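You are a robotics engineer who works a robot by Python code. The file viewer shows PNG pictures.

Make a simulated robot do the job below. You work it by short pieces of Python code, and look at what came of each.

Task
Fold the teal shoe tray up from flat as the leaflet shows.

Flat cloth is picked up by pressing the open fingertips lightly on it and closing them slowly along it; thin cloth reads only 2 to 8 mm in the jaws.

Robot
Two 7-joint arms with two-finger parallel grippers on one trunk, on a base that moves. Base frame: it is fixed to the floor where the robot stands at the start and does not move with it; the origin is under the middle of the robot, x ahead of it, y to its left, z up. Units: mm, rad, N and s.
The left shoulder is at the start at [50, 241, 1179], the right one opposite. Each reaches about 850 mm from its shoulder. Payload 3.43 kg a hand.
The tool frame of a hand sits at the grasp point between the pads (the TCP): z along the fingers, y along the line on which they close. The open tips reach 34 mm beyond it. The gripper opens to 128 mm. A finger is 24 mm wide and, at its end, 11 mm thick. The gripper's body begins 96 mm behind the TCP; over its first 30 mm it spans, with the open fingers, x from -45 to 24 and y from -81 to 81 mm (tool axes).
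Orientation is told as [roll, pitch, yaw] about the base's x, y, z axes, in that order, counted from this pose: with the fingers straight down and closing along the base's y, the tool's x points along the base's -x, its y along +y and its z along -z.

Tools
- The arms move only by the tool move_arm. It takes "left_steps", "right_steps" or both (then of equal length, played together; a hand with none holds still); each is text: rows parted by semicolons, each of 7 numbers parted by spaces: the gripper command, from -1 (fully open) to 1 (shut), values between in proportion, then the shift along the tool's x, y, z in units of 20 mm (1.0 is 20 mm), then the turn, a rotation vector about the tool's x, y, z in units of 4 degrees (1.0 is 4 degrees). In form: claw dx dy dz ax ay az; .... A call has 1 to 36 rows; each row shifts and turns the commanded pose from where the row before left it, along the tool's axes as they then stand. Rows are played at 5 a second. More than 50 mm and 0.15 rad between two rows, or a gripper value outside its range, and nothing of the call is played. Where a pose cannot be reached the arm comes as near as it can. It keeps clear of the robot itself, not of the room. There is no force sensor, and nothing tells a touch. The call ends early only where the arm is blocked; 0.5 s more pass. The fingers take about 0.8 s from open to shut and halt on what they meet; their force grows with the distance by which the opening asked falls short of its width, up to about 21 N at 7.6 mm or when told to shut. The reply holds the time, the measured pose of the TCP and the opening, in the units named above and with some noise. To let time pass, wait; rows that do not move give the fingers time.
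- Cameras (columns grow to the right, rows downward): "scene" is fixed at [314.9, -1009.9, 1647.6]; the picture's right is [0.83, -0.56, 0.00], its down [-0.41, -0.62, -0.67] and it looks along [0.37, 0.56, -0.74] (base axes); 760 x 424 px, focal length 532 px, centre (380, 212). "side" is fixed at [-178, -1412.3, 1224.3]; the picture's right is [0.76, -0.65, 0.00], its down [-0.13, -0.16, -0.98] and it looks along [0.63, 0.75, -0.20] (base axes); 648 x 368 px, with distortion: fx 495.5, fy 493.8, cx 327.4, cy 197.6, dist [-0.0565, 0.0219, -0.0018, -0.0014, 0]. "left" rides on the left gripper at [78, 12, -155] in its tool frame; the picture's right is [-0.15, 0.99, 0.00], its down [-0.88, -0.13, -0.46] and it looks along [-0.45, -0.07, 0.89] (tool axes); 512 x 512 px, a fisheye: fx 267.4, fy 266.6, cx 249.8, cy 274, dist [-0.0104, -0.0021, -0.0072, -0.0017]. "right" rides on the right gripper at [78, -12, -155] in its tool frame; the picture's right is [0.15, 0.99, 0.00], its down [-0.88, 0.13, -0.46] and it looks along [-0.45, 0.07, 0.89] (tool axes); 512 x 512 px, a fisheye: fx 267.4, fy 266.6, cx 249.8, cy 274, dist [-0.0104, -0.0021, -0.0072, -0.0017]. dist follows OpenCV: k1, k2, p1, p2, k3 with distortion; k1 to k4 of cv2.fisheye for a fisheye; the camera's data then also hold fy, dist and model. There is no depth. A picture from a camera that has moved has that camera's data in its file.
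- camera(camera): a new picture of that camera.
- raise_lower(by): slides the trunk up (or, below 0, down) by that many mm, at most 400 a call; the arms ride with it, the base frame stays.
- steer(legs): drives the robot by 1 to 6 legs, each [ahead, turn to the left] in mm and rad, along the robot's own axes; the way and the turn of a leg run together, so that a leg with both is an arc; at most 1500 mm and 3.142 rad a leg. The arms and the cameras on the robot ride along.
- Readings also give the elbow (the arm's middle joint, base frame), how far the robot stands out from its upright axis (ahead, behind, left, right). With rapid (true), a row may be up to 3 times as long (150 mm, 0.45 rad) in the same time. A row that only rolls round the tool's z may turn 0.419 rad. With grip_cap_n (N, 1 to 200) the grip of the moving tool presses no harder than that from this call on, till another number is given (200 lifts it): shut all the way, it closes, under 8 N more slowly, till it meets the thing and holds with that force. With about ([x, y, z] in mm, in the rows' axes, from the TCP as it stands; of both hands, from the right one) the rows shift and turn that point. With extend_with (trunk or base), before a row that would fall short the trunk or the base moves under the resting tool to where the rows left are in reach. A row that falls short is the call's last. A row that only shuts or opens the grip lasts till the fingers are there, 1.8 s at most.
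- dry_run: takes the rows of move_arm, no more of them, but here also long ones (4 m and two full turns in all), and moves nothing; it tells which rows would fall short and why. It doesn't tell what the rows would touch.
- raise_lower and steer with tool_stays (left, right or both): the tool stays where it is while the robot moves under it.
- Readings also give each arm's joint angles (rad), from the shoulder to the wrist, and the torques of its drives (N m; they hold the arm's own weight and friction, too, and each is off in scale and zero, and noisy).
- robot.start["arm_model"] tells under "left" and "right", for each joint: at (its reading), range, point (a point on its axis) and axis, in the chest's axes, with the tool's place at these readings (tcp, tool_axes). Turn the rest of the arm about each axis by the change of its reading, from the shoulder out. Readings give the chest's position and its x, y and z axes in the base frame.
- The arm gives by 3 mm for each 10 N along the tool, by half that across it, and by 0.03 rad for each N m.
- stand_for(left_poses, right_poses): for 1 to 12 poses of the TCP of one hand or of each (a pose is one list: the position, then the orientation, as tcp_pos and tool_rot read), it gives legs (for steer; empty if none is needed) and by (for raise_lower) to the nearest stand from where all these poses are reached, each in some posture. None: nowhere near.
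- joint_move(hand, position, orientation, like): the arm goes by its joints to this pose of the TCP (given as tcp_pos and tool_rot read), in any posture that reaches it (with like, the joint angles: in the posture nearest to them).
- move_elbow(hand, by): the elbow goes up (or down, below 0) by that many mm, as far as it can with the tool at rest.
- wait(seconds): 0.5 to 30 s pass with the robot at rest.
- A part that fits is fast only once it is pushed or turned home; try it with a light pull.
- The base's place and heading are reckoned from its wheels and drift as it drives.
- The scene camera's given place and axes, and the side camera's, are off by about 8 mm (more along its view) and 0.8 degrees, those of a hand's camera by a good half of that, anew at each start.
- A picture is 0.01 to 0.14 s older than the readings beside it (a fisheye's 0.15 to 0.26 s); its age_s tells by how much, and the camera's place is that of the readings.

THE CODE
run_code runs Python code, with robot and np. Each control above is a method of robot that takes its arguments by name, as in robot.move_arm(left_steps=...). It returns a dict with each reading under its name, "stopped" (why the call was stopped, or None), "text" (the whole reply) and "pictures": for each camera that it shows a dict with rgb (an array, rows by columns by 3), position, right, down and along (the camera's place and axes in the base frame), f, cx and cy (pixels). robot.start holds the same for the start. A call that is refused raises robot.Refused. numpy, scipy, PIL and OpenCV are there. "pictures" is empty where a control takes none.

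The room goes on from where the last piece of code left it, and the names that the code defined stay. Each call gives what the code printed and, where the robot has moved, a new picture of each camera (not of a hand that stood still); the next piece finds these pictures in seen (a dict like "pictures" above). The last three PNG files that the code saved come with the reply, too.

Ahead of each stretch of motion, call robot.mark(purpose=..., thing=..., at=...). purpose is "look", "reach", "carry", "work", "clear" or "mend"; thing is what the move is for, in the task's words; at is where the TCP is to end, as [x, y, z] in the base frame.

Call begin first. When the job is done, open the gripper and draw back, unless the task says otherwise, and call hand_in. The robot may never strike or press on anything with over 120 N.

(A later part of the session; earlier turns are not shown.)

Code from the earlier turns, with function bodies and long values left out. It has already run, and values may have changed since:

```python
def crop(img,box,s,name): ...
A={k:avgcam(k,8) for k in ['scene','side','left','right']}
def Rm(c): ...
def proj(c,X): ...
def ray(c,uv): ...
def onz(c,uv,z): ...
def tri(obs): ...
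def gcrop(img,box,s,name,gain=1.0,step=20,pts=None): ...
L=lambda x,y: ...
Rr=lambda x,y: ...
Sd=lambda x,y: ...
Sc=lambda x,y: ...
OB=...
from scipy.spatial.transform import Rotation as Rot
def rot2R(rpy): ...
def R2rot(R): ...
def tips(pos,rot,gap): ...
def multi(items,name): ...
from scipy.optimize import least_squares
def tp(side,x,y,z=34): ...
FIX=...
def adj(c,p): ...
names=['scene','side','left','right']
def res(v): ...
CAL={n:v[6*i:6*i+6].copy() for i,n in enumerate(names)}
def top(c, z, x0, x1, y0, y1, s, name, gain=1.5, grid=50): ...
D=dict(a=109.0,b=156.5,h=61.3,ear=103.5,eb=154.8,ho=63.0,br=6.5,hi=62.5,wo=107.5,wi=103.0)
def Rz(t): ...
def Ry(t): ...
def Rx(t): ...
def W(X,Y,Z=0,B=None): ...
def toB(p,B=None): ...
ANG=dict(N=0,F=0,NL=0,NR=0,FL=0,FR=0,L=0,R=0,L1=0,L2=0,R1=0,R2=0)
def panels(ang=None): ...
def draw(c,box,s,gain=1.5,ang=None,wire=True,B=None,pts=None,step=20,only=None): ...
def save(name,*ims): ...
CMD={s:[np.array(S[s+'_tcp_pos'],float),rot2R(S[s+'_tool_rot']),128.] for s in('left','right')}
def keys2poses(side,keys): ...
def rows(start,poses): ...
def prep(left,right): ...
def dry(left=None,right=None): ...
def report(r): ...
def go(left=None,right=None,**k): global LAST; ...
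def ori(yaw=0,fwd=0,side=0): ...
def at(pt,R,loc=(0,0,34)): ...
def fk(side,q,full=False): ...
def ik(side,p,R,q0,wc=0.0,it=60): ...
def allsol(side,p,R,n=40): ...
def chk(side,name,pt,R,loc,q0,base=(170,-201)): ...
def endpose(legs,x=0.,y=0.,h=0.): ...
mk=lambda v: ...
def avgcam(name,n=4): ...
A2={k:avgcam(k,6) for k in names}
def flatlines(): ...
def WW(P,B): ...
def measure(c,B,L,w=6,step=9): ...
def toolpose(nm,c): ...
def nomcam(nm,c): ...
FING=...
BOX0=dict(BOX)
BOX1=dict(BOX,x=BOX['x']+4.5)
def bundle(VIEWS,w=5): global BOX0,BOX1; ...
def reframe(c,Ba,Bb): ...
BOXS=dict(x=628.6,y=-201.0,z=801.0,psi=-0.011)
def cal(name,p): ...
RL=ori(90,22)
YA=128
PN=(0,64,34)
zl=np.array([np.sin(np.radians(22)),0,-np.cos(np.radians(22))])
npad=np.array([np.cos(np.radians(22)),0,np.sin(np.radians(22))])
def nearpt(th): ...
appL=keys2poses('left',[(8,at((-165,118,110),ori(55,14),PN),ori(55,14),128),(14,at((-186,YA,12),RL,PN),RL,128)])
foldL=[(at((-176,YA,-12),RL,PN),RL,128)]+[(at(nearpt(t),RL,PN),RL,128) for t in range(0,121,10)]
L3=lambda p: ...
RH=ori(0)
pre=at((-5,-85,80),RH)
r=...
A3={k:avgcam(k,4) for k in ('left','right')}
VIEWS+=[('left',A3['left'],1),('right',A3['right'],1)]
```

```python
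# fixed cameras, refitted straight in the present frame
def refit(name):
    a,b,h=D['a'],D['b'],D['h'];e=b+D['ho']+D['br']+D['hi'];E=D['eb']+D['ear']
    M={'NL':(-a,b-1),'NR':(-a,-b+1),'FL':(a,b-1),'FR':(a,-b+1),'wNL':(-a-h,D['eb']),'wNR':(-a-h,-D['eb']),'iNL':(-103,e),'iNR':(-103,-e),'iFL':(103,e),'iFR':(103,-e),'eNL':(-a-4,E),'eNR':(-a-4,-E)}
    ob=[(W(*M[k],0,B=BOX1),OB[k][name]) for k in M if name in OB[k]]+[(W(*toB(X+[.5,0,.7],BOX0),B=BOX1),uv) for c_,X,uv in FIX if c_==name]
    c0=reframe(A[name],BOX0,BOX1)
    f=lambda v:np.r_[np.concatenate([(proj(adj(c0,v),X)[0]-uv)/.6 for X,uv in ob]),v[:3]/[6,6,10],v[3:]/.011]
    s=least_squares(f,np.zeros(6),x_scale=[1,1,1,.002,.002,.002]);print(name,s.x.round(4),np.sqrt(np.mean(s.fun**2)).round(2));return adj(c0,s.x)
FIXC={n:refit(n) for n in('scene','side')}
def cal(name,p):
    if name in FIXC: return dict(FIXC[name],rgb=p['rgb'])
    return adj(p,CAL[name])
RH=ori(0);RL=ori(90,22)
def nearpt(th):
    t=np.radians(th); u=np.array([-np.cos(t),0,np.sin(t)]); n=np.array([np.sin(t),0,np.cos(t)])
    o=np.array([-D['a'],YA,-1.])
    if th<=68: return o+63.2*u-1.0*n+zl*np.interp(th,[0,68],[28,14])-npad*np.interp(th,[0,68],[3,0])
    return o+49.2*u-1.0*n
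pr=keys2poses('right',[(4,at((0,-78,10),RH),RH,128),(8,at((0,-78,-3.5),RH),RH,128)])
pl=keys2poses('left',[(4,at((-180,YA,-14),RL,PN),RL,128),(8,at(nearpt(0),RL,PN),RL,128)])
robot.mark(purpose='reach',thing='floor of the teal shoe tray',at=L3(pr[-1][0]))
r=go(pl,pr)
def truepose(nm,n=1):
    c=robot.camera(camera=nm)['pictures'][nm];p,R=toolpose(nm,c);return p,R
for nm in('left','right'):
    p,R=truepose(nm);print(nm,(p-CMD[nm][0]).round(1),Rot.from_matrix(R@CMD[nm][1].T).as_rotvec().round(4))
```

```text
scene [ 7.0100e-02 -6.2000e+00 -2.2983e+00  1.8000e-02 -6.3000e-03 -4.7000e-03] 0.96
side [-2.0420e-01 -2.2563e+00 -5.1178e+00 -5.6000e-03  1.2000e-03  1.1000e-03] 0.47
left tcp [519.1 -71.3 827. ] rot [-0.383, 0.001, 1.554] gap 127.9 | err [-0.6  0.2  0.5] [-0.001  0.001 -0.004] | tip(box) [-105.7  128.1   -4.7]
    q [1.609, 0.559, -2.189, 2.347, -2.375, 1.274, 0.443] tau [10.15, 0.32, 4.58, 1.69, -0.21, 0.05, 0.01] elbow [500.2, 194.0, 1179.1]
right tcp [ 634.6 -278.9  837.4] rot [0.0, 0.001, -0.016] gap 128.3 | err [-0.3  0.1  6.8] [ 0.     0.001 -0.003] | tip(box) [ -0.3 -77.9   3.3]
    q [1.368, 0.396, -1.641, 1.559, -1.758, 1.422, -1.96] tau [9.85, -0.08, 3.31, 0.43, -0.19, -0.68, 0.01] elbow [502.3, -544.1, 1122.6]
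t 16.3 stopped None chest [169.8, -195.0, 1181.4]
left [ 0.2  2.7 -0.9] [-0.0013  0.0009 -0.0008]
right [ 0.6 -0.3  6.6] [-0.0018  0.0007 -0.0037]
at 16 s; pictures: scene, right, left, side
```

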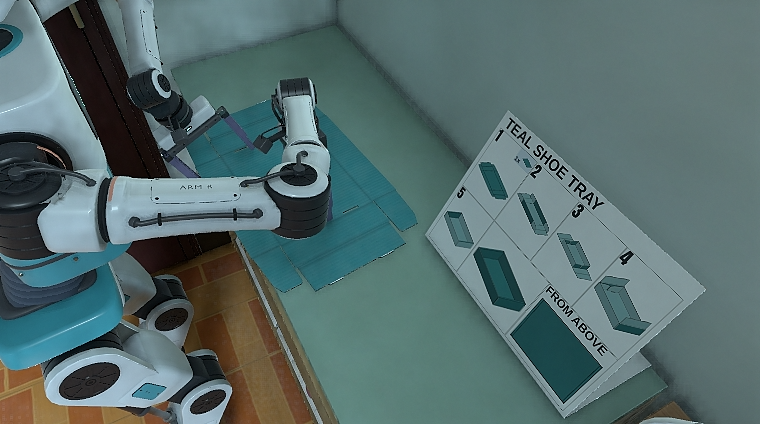

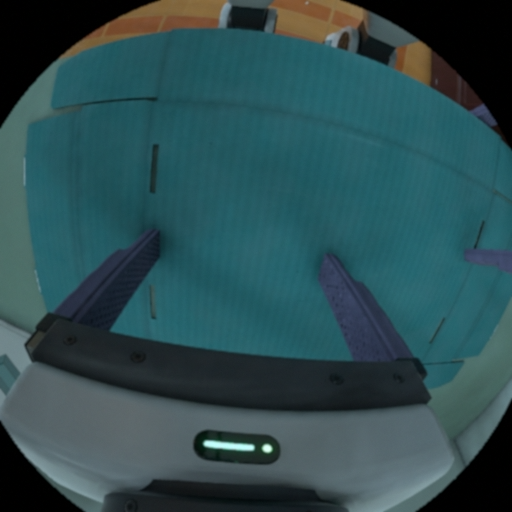

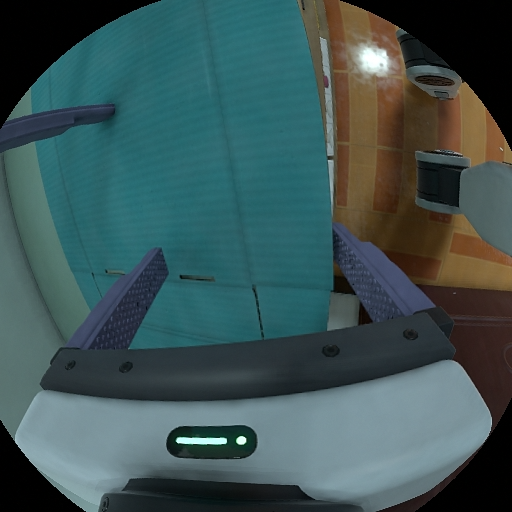

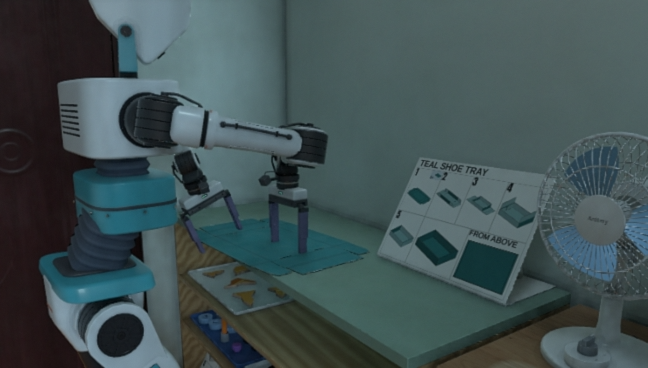

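```python
A4={k:avgcam(k,4) for k in ('left','right')}
VIEWS=[v_ for v_ in VIEWS if v_[0]!='scene']+[('left',A4['left'],1),('right',A4['right'],1)]
def rob(r): return np.sign(r)*np.sqrt(2*(np.sqrt(1+r*r)-1))
def bundle(VIEWS,w=5,zp=(803.3,0.5)):
    global BOX0,BOX1
    Bs=[BOX0,BOX1];M=[measure(cal(n,c),Bs[e],flatlines(),w) for n,c,e in VIEWS];print([len(m) for m in M])
    dk=['a','b','h','hi','ear','eb'];D0=dict(D)
    def unpack(v): return [dict(x=float(v[12+3*e]),y=float(v[13+3*e]),psi=float(v[14+3*e]),z=float(v[18])) for e in(0,1)]
    cn=['left','right']
    MM=[(np.array([x[0] for x in m]),np.array([x[1] for x in m])[:,None],np.array([x[2] for x in m]),np.array([x[3] for x in m])) for m in M]
    def f(v):
        B=unpack(v);r=[]
        for i,k in enumerate(dk):D[k]=float(v[19+i])
        L=flatlines();P0=np.array([l[1] for l in L],float);P1=np.array([l[2] for l in L],float)
        for j,((n,c,e),(li,t,U,N)) in enumerate(zip(VIEWS,MM)):
            i=cn.index(n);dv=v[25+6*j:31+6*j];cc=adj(c,v[6*i:6*i+6]+dv)
            u=proj(cc,WW(P0[li]*(1-t)+P1[li]*t,B[e]))
            r+=list(rob(((u-U)*N).sum(1)/0.5)*0.6)
            r+=list(dv/np.array([.7,.7,.7,.0012,.0012,.0012]))
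        for i,n in enumerate(cn):
            r+=list(v[6*i:6*i+3]/(np.array([6,6,10])*.55))+list(v[6*i+3:6*i+6]/(0.011*.55))
            cc=adj(nomcam(n,A[n]),v[6*i:6*i+6])
            for X,uv in FING[n]: r+=list((proj(cc,X)[0]-uv)/0.7)
        r+=list((v[19:25]-[D0[k] for k in dk])/2)+[(v[18]-zp[0])/zp[1]]
        return np.array(r)
    v0=np.r_[CAL['left'],CAL['right'],[BOX0[k] for k in('x','y','psi')],[BOX1[k] for k in('x','y','psi')],BOX0['z'],[D[k] for k in dk],np.zeros(6*len(VIEWS))]
    xs=np.r_[np.tile([1,1,1,.002,.002,.002],2),1,1,.002,1,1,.002,np.ones(7),np.tile([1,1,1,.002,.002,.002],len(VIEWS))]
    s=least_squares(f,v0,x_scale=xs);v=s.x;f(v)
    for i,n in enumerate(cn):
        CAL[n]=v[6*i:6*i+6].copy();cc=adj(nomcam(n,A[n]),CAL[n]);print(n,CAL[n].round(4),[ (proj(cc,X)[0]-uv).round(1) for X,uv in FING[n]])
    BOX0,BOX1=unpack(v);sd=np.sqrt(np.diag(np.linalg.inv(s.jac.T@s.jac)))
    print(BOX1,{k:round(D[k],1) for k in dk},'cost',round(s.cost,1),'sd',sd[15:19].round(3));print(v[25:].reshape(-1,6)[:,:3].round(1).tolist())
bundle(VIEWS,4,(803.3,10));bundle(VIEWS,3,(803.3,.4));BOX=dict(BOX1)
save('a.png',draw(cal('left',A4['left']),(150,180,400,360),5,1.6))
save('b.png',draw(cal('right',A4['right']),(0,20,512,400),3))
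```

```text
[111, 82, 192, 161, 134, 176, 107, 111]
left [4.7743e+00 3.0504e+00 3.1749e+00 8.0000e-04 3.6000e-03 1.0000e-04] [array([0.1, 0.6]), array([0.3, 0.1]), array([-0.8,  0.8]), array([-0.6, -0.2])]
right [ 7.4790e+00 -6.9550e-01  1.1994e+00 -2.0000e-03 -4.0000e-04  2.2000e-03] [array([-0. ,  0.4]), array([ 0.1, -0. ]), array([0.5, 0.2]), array([-0.4, -0.5])]
{'x': 636.3303149733076, 'y': -200.2525805768958, 'psi': -0.012388299263837423, 'z': 799.5304228337036} {'a': 109.1, 'b': 158.4, 'h': 63.4, 'hi': 61.8, 'ear': 104.5, 'eb': 155.1} cost 106.1 sd [0.545 0.429 0.002 0.844]
[[0.3, -0.4, 0.5], [-0.3, 0.1, -0.1], [1.5, 0.3, -0.0], [0.2, 0.0, -0.2], [-0.5, -0.0, -0.1], [0.4, -0.5, 0.0], [0.2, -1.3, -1.2], [-0.1, 0.2, 0.3]]
[112, 83, 192, 162, 136, 176, 108, 109]
left [ 4.9024e+00  3.4844e+00  2.0013e+00 -5.0000e-04  4.9000e-03  9.0000e-04] [array([0.8, 0.5]), array([ 0.9, -0.1]), array([-1.1,  0.8]), array([-0.8, -0.2])]
right [ 7.4475e+00 -4.1020e-01 -4.2760e-01 -2.5000e-03 -1.0000e-03  2.4000e-03] [array([0.6, 0.4]), array([ 0.6, -0.1]), array([-0.2,  0.2]), array([-1. , -0.7])]
{'x': 635.071604057173, 'y': -200.73086452191654, 'psi': -0.012029293445830296, 'z': 802.6381879660139} {'a': 108.6, 'b': 157.8, 'h': 63.1, 'hi': 61.3, 'ear': 104.2, 'eb': 154.6} cost 105.8 sd [0.459 0.412 0.002 0.362]
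[[0.0, -0.5, 0.5], [-0.1, 0.2, 0.1], [1.3, 0.3, -0.1], [0.7, 0.2, 0.0], [-0.8, 0.2, -0.3], [0.2, -0.4, -0.4], [-0.1, -1.0, -1.7], [-0.3, 0.3, -0.6]]
at 16 s; pictures: a.png, b.png
```

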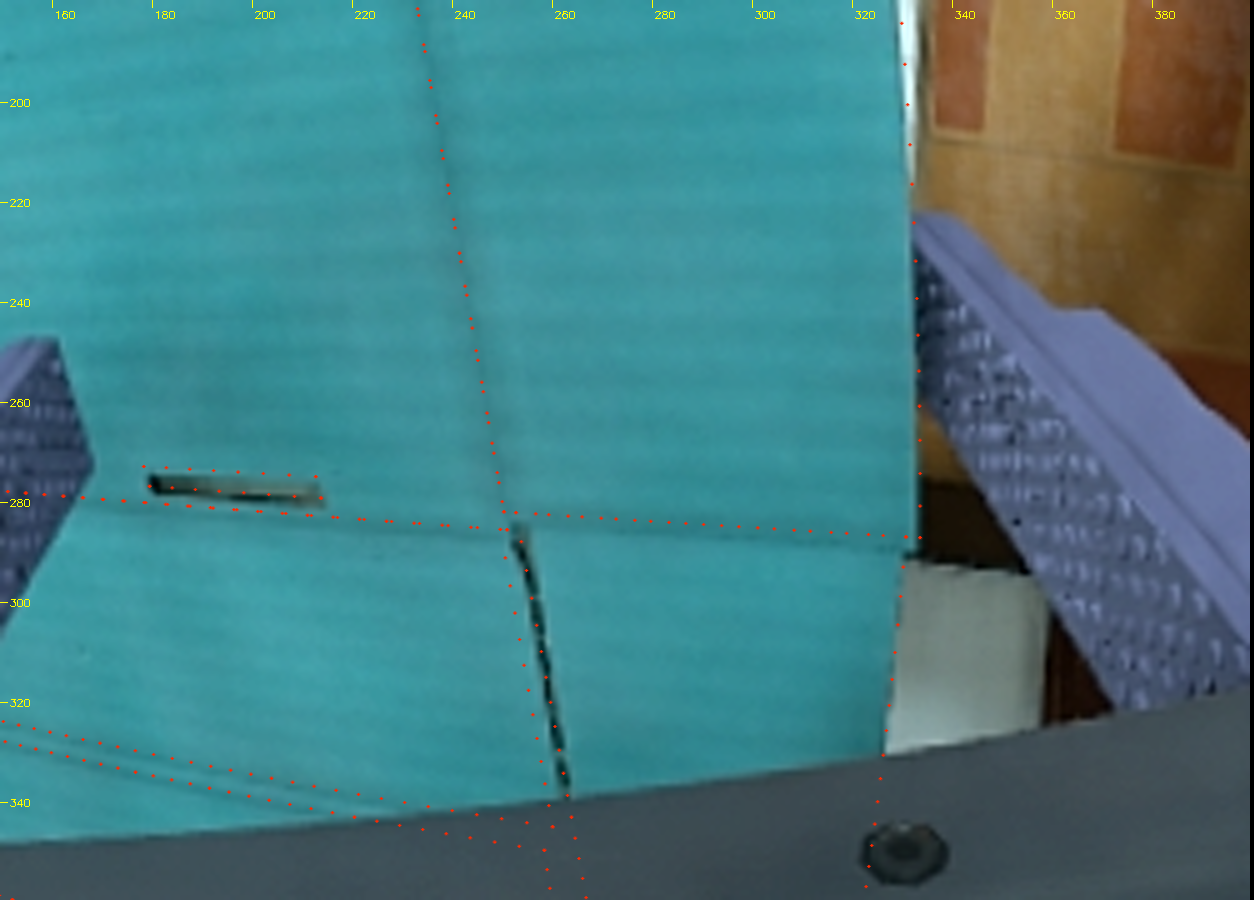

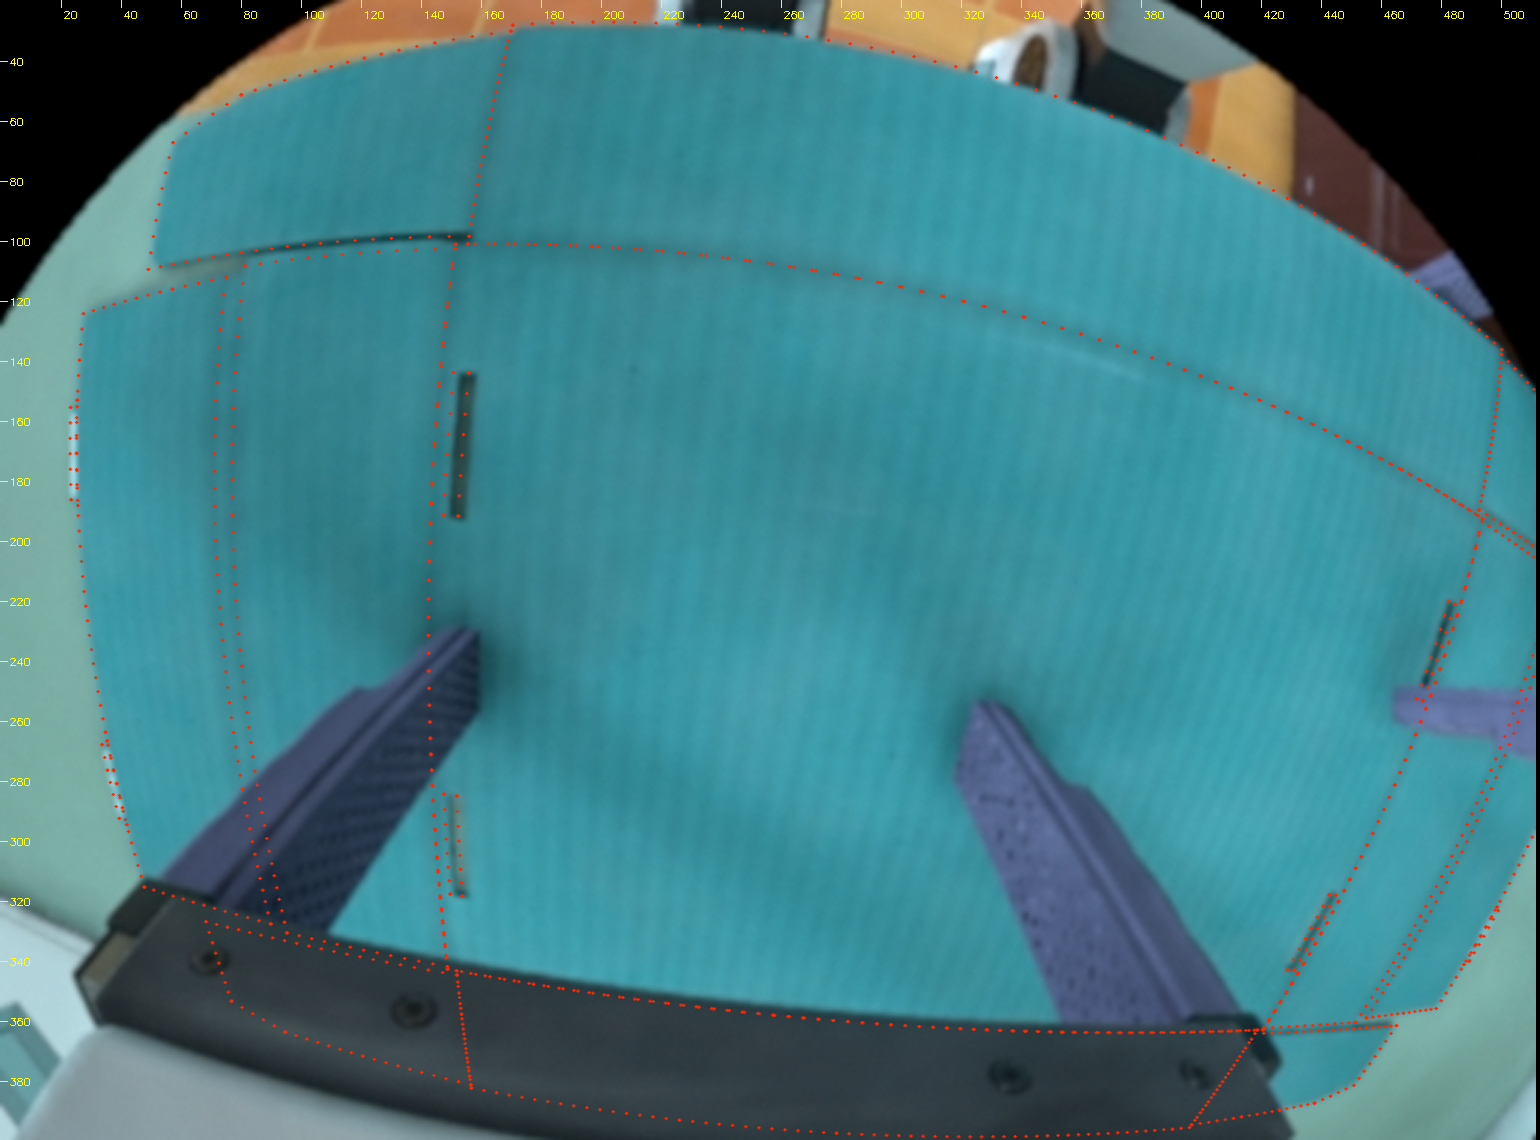

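```python
BOX['z']=803.0;BOX1=dict(BOX)
RL=CMD['left'][1]
ths=[3,8,15,23,31,39,47,55,63,71,79,87,94,100,104,106,106]
pl=[(at(nearpt(t),RL,PN),RL,128) for t in ths]
robot.mark(purpose='work',thing='near long wall of the teal shoe tray',at=L3(pl[-1][0]))
r=go(pl)
A5={k:avgcam(k,2) for k in names}
pl=keys2poses('left',[(5,at((-138,YA,52),RL,PN),RL,128)])
robot.mark(purpose='clear',thing='near long wall of the teal shoe tray',at=L3(pl[-1][0]))
r=go(pl)
save('a.png',draw(cal('left',A5['left']),(0,0,512,400),1.6,ang=dict(ANG,N=106),step=50),draw(cal('right',A5['right']),(0,0,512,400),1.6,ang=dict(ANG,N=106),step=50))
```

```text
left tcp [587.1 -71.9 905.7] rot [-0.383, 0.003, 1.554] gap 127.9 | err [-0.1  0.3  0.6] [-0.003  0.001 -0.004] | tip(box) [-36.8 128.1  71.2]
    q [1.82, 0.627, -2.04, 2.236, -2.016, 1.222, 0.147] tau [10.32, -0.97, 5.14, -0.37, -0.41, 0.01, 0.09] elbow [480.6, 210.2, 1236.1]
right tcp [ 638.2 -277.6  837.1] rot [-0.002, -0.007, -0.022] gap 127.2 | err [3.3 1.4 6.5] [-0.002 -0.007 -0.009] | tip(box) [  4.3 -76.9   0.1]
    q [1.372, 0.393, -1.639, 1.557, -1.761, 1.422, -1.953] tau [8.45, 0.05, 1.73, 0.92, 0.74, 0.74, -0.13] elbow [501.1, -539.5, 1119.9]
t 19.7 stopped None chest [169.9, -194.2, 1178.7]
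left tcp [543.7 -71.5 912.5] rot [-0.386, 0.003, 1.555] gap 127.9 | err [-1.5  0.2  2. ] [-0.003 -0.002 -0.003] | tip(box) [-80.1 128.   78. ]
    q [1.833, 0.627, -2.042, 2.382, -2.051, 1.283, 0.283] tau [9.45, -0.27, 4.77, -0.39, -0.26, 0.08, 0.02] elbow [482.4, 209.5, 1240.0]
right tcp [ 638.2 -277.6  837.1] rot [-0.002, -0.007, -0.022] gap 127.2 | err [3.3 1.4 6.5] [-0.002 -0.007 -0.009] | tip(box) [  4.3 -76.9   0.1]
    q [1.368, 0.391, -1.641, 1.553, -1.763, 1.419, -1.955] tau [8.42, 0.38, 1.72, 1.13, 0.72, 0.59, -0.13] elbow [501.1, -543.8, 1121.8]
t 21.1 stopped None chest [170.1, -194.8, 1182.8]
at 21 s; pictures: scene, left, side, a.png
```

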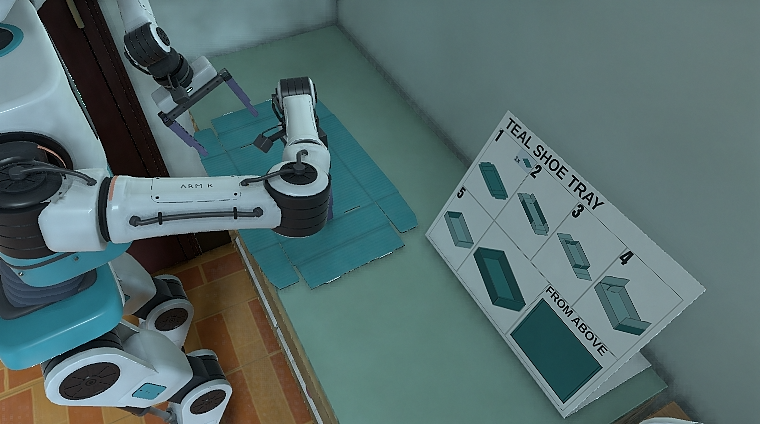

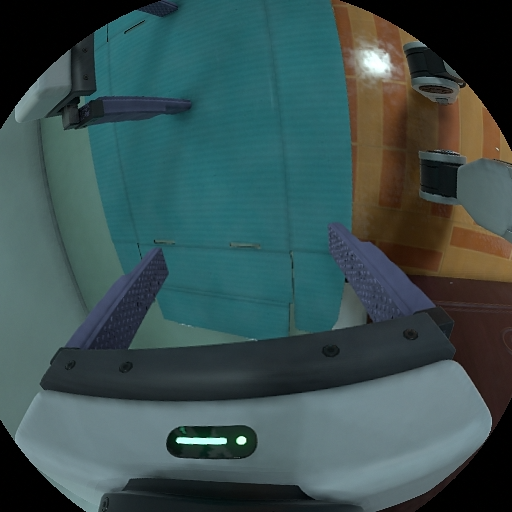

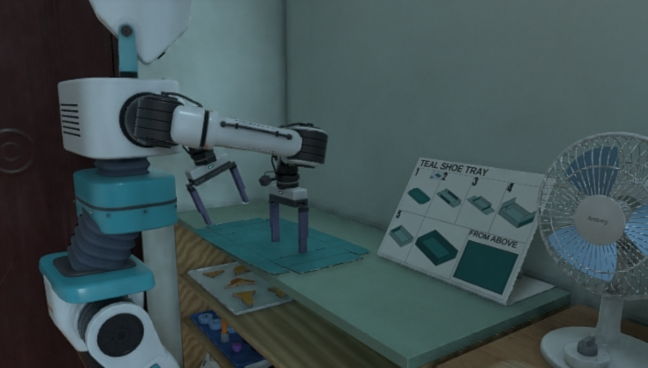

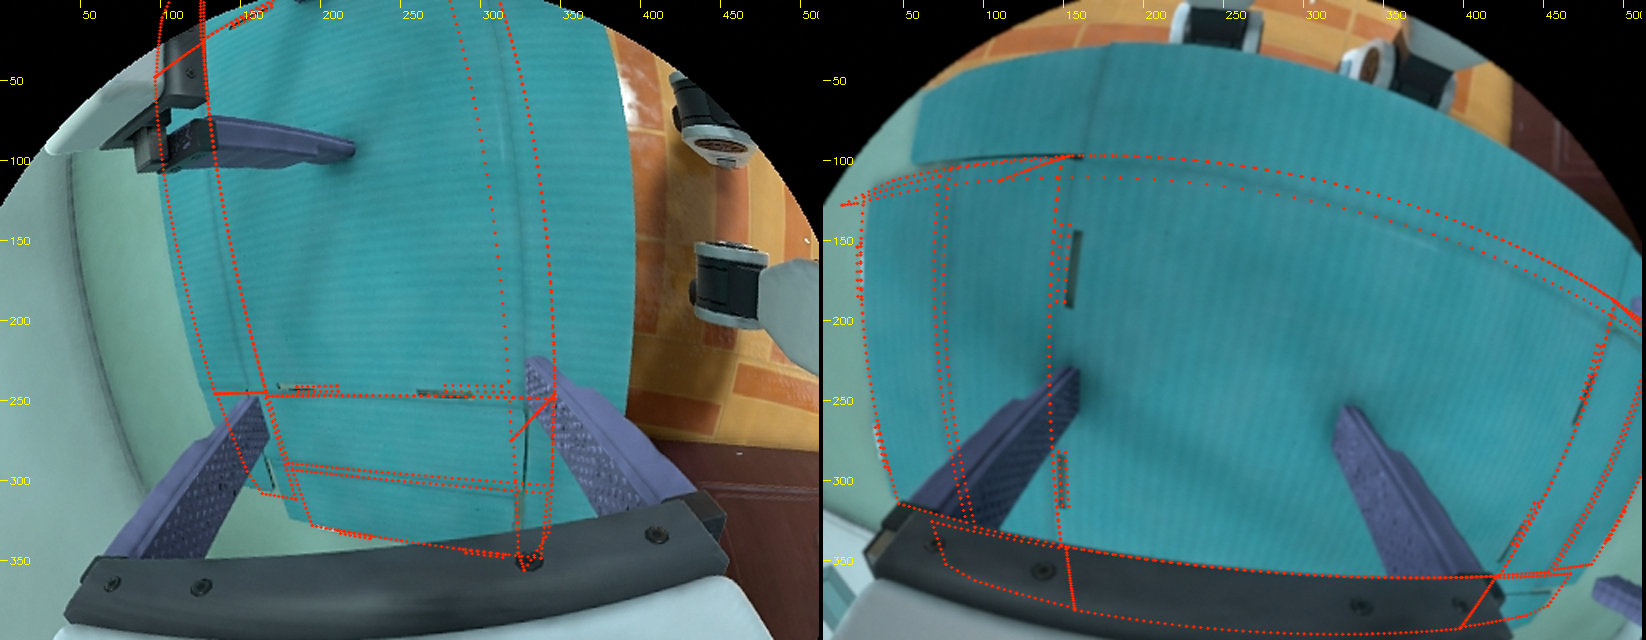

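```python
A6={k:avgcam(k,4) for k in names}
def fitflat(views,B,ws=(12,6,3)):
    B=dict(B)
    for w in ws:
        L=flatlines();P0=np.array([l[1] for l in L],float);P1=np.array([l[2] for l in L],float)
        M=[measure(c,B,L,w) for c in views]
        def f(v):
            Bn=dict(B,x=v[0],y=v[1],psi=v[2]);r=[]
            for c,m in zip(views,M):
                li=np.array([x[0] for x in m]);t=np.array([x[1] for x in m])[:,None]
                P=P0[li]*(1-t)+P1[li]*t;ex=np.clip(-P[:,0]-D['a'],0,None);P[:,0]+=ex*(1-np.cos(v[3]));P[:,2]+=ex*np.sin(v[3])
                r+=list(((proj(c,WW(P,Bn))-np.array([x[2] for x in m]))*np.array([x[3] for x in m])).sum(1))
            return np.array(r)
        s=least_squares(f,[B['x'],B['y'],B['psi'],0],x_scale=[1,1,.005,.02],loss='cauchy',f_scale=.7)
        B.update(x=float(s.x[0]),y=float(s.x[1]),psi=float(s.x[2]));print(w,[len(m) for m in M],B,'N',np.degrees(s.x[3]).round(1),np.median(np.abs(s.fun)).round(2))
    return B
B2=fitflat([cal(k,A6[k]) for k in('left','right')],dict(BOX,x=BOX['x']+9,y=BOX['y']+2,psi=BOX['psi']-.055))
save('a.png',draw(cal('left',A6['left']),(70,0,400,380),3,B=B2))
save('b.png',draw(cal('scene',A6['scene']),(170,80,440,310),5,B=B2))
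save('c.png',draw(cal('side',A6['side']),(160,170,400,300),6,1.8,B=B2,wire=False))
def wrench(side,q,dtau):
    P_,RR,pts,axs=fk(side,q,True);tip=P_+34*RR[:,2];J=np.r_[np.cross(axs,tip-pts).T/1000,axs.T]
    Wt=np.diag([1,1,1,1,4,4,6.]);Aa=np.r_[Wt@J.T,np.c_[np.zeros((3,3)),np.eye(3)*.5]]
    return np.linalg.lstsq(Aa,np.r_[-Wt@np.array(dtau),0,0,0],rcond=None)[0].round(2)
t0=np.array([13.49,-0.46,6.9,-0.07,0.05,0.05,-0.02]);qq=[1.368,0.396,-1.641,1.559,-1.758,1.422,-1.96]
print(wrench('right',qq,np.array([9.85,-0.08,3.31,0.43,-0.19,-0.68,0.01])-t0))
print(wrench('right',qq,np.array([8.43,0.2,1.72,1.0,0.73,0.66,-0.13])-t0))
```

```text
12 [135, 106] {'x': 645.326525561943, 'y': -199.98189160565582, 'psi': -0.06311059263392935, 'z': 803.0} N 1.5 0.35
6 [135, 111] {'x': 645.3328494421887, 'y': -200.02847991825118, 'psi': -0.06292703921172874, 'z': 803.0} N 1.3 0.28
3 [135, 109] {'x': 645.3417841425977, 'y': -200.04927448716097, 'psi': -0.06304822882854264, 'z': 803.0} N 1.1 0.27
[ 2.44  0.68 10.59 -0.72  1.16  0.02]
[ 6.14  2.9   9.96 -0.43  0.78 -0.12]
at 21 s; pictures: a.png, b.png, c.png
```

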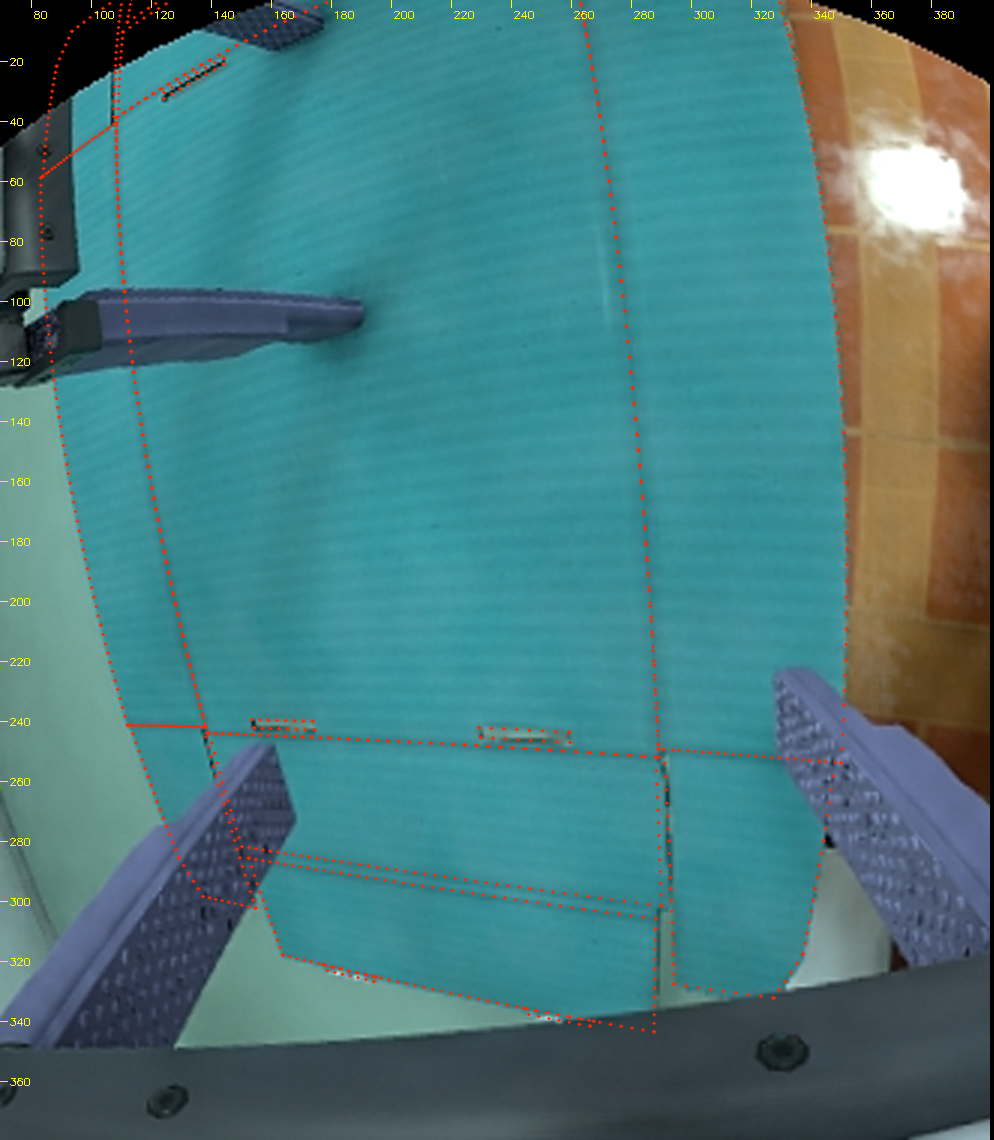

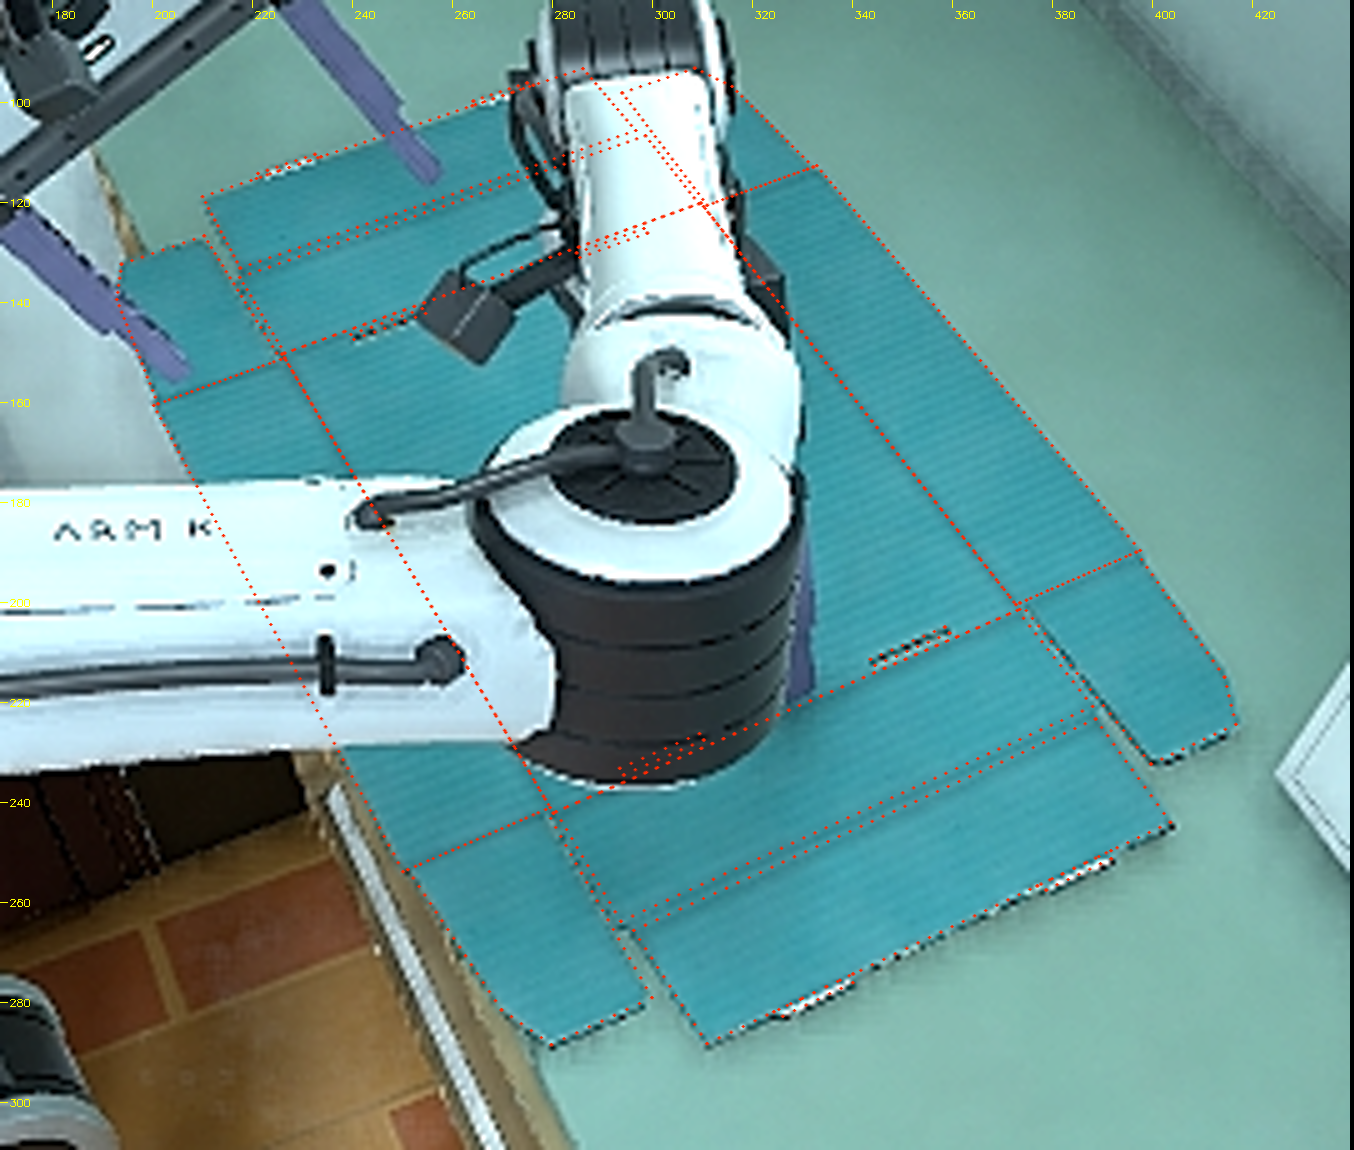

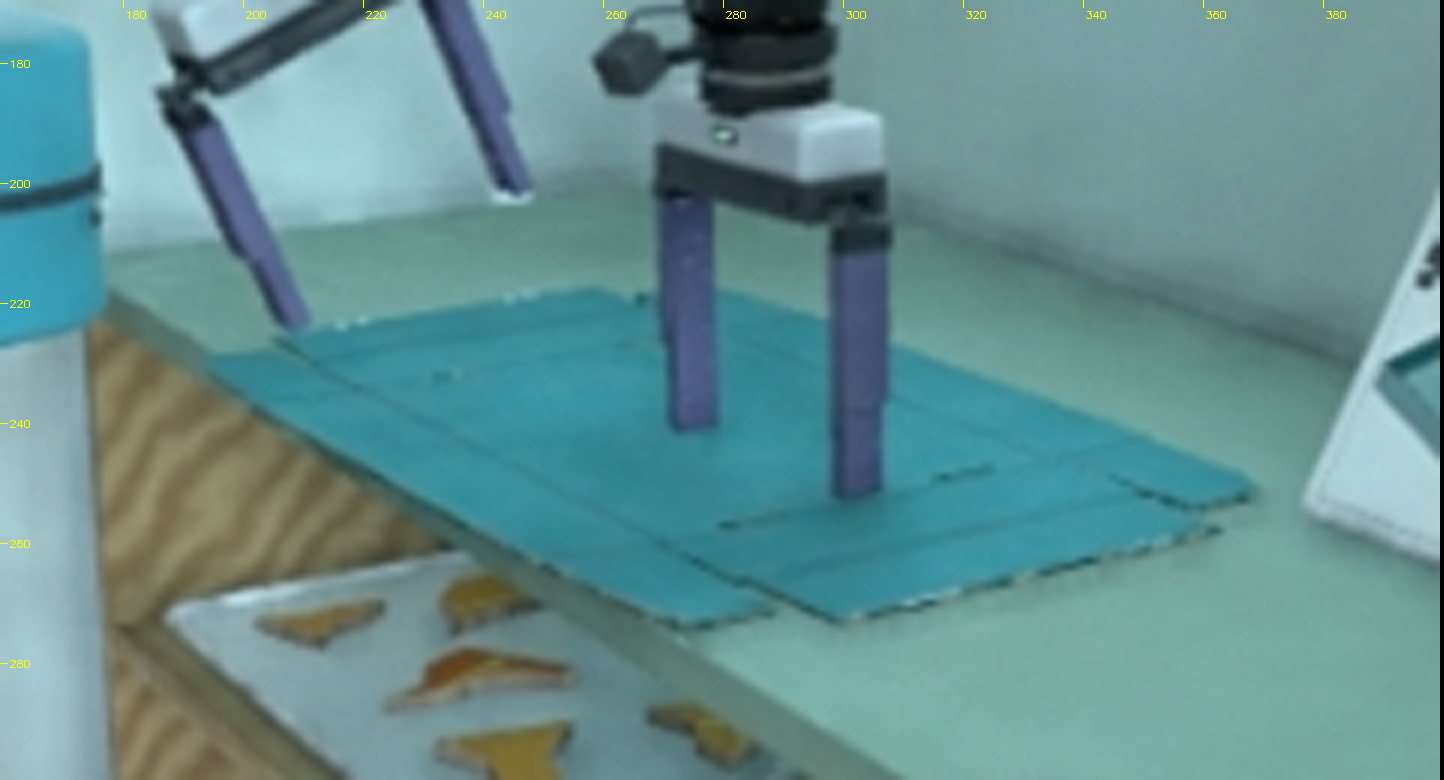

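```python
BOX=dict(B2)
TE=np.array([W(*toB([546-0.1064*(363-y),y,799],BOX0),B=BOX1) for y in range(-700,360,20)]);TE[:,2]=801
save('a.png',draw(cal('left',A2['left']),(0,90,512,260),3,1.7,wire=False,pts=TE))
save('b.png',draw(cal('left',A4['left']),(250,0,400,360),3,1.7,wire=False,pts=TE),draw(cal('right',A2['right']),(40,100,400,220),3,1.5,wire=False,pts=TE))
print([toB(p).round(0)[:2] for p in TE[18:36:2]])
```

```text
[array([-157., -148.]), array([-156., -108.]), array([-154.,  -67.]), array([-152.,  -27.]), array([-150.,   13.]), array([-149.,   53.]), array([-147.,   93.]), array([-145.,  134.]), array([-143.,  174.])]
at 21 s; pictures: a.png, b.png
```

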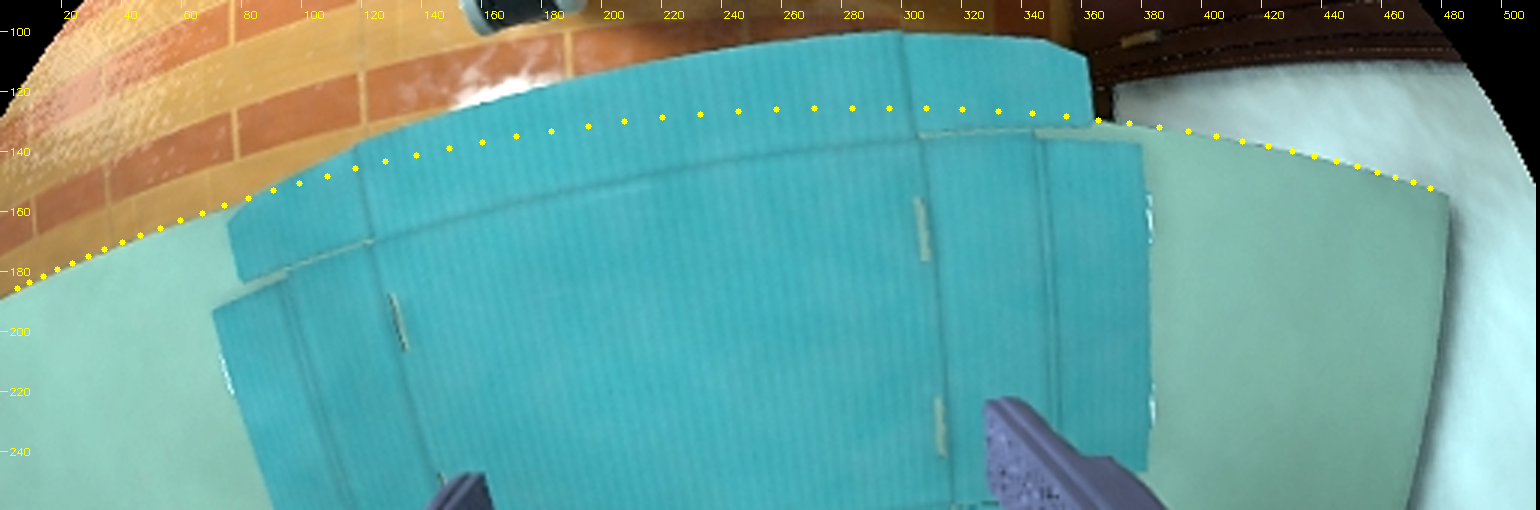

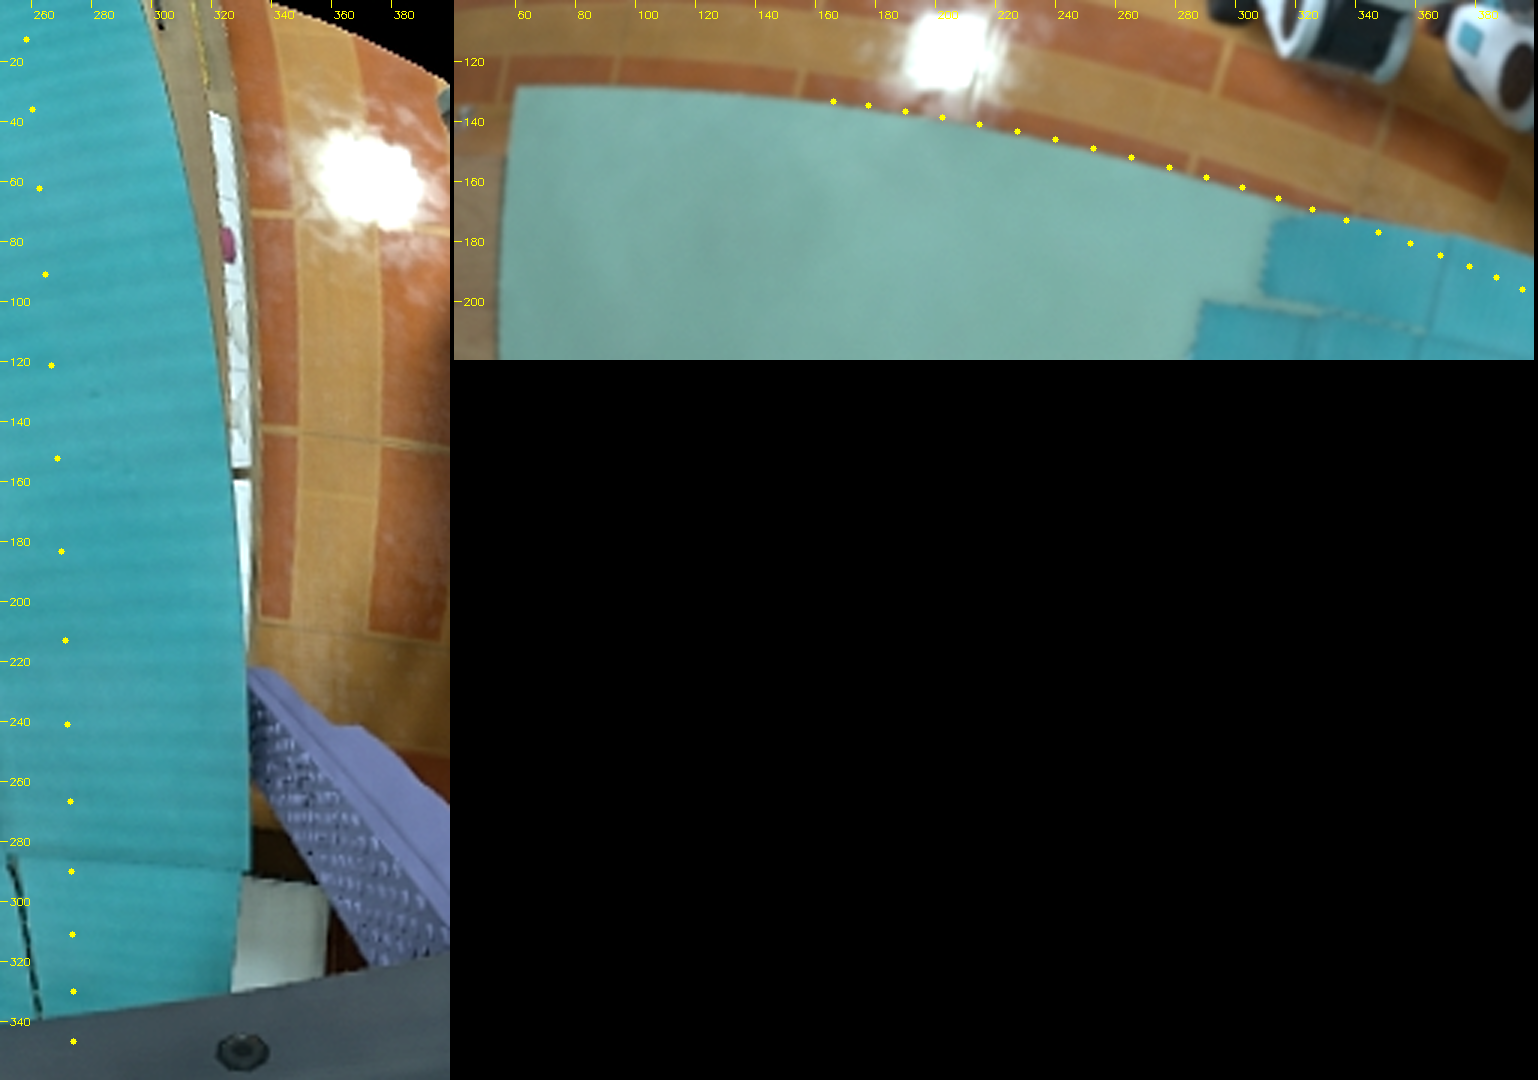

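```python
PH=36.;RL=ori(90,PH);YA=72
zl=np.array([np.sin(np.radians(PH)),0,-np.cos(np.radians(PH))])
def nearpt(th):
    t=np.radians(th); u=np.array([-np.cos(t),0,np.sin(t)]); n=np.array([np.sin(t),0,np.cos(t)])
    o=np.array([-D['a'],YA,-1.])
    if th<=90-PH: return o+63.1*u-1.0*n+zl*np.interp(th,[0,25,90-PH],[23,23,15])
    return o+48.1*u-1.0*n
print(nearpt(0))
pl=keys2poses('left',[(4,at((-181,95,25),ori(90,30),PN),ori(90,30),128),(8,at((-176,YA,-20),RL,PN),RL,128),(11,at((-160,YA,-28),RL,PN),RL,128)])
p,R,g=CMD['right'];pr=keys2poses('right',[(8,p-[0,0,8.5],R,g)])
f1=[(at(nearpt(t),RL,PN),RL,128) for t in (0,5,11,17,23,28,30)]
f2=[(at(nearpt(t),RL,PN),RL,128) for t in range(40,131,10)]
d=dry(pl+f1+f2,pr)
if 'every row' in d['text']:
    robot.mark(purpose='mend',thing='near long wall of the teal shoe tray',at=L3(pl[-1][0]))
    r0=go(pl,pr)
    robot.mark(purpose='work',thing='near long wall of the teal shoe tray',at=L3(f1[-1][0]))
    r1=go(f1)
    print(wrench('left',r1['left_joint angles'],np.array(r1['left_joint torques'])-r0['left_joint torques']))
    print(wrench('right',qq,np.array(r1['right_joint torques'])-t0))
    A7={k:avgcam(k,2) for k in names}
    save('a.png',draw(cal('left',A7['left']),(0,0,512,400),1.6,ang=dict(ANG,N=30),step=50),draw(cal('right',A7['right']),(0,0,512,400),1.6,ang=dict(ANG,N=30),step=50))
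```

```text
[-158.22132795   72.          -20.60739087]
every row is in reach
left tcp [ 521.4 -120.   842.2] rot [-0.628, -0.002, 1.513] gap 127.9 | err [-0.5  0.1  2.1] [0.002 0.    0.005] | tip(box) [-108.8   72.2   11.7]
    q [1.581, 0.295, -2.215, 2.367, -2.569, 1.51, 0.698] tau [9.23, -0.85, 4.16, 1.28, -0.47, 0.43, 0.1] elbow [527.4, 115.9, 1167.7]
right tcp [ 638.1 -277.6  837. ] rot [-0.002, -0.009, -0.022] gap 127.2 | err [ 3.2  1.4 14.9] [-0.002 -0.009 -0.009] | tip(box) [ -2.  -77.9   0. ]
    q [1.384, 0.391, -1.653, 1.552, -1.749, 1.414, -1.955] tau [2.26, -0.36, -2.38, 0.27, 0.43, -0.49, -0.13] elbow [503.0, -541.9, 1120.1]
t 24.5 stopped None chest [168.4, -195.1, 1178.4]
left tcp [ 528.5 -120.4  879. ] rot [-0.623, -0.002, 1.511] gap 127.9 | err [-2.3  0.3 -1.3] [0.002 0.005 0.003] | tip(box) [-101.8   72.2   48.4]
    q [1.67, 0.333, -2.126, 2.412, -2.449, 1.508, 0.641] tau [12.68, 0.93, 5.99, -0.09, -1.59, 1.03, 0.04] elbow [524.9, 126.6, 1197.8]
right tcp [ 638.1 -277.6  837. ] rot [-0.002, -0.009, -0.022] gap 127.2 | err [ 3.2  1.4 14.9] [-0.002 -0.009 -0.009] | tip(box) [ -2.  -77.9   0. ]
    q [1.384, 0.391, -1.653, 1.553, -1.749, 1.414, -1.955] tau [2.44, -0.46, -2.26, 0.24, 0.44, -0.46, -0.16] elbow [503.0, -541.9, 1120.1]
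t 26.2 stopped None chest [168.4, -195.0, 1178.4]
[-6.53 -2.67 -7.12  0.7  -1.27  0.6 ]
[ 4.   -0.27 26.69 -0.49  0.89 -0.15]
at 26 s; pictures: scene, left, side, a.png
```

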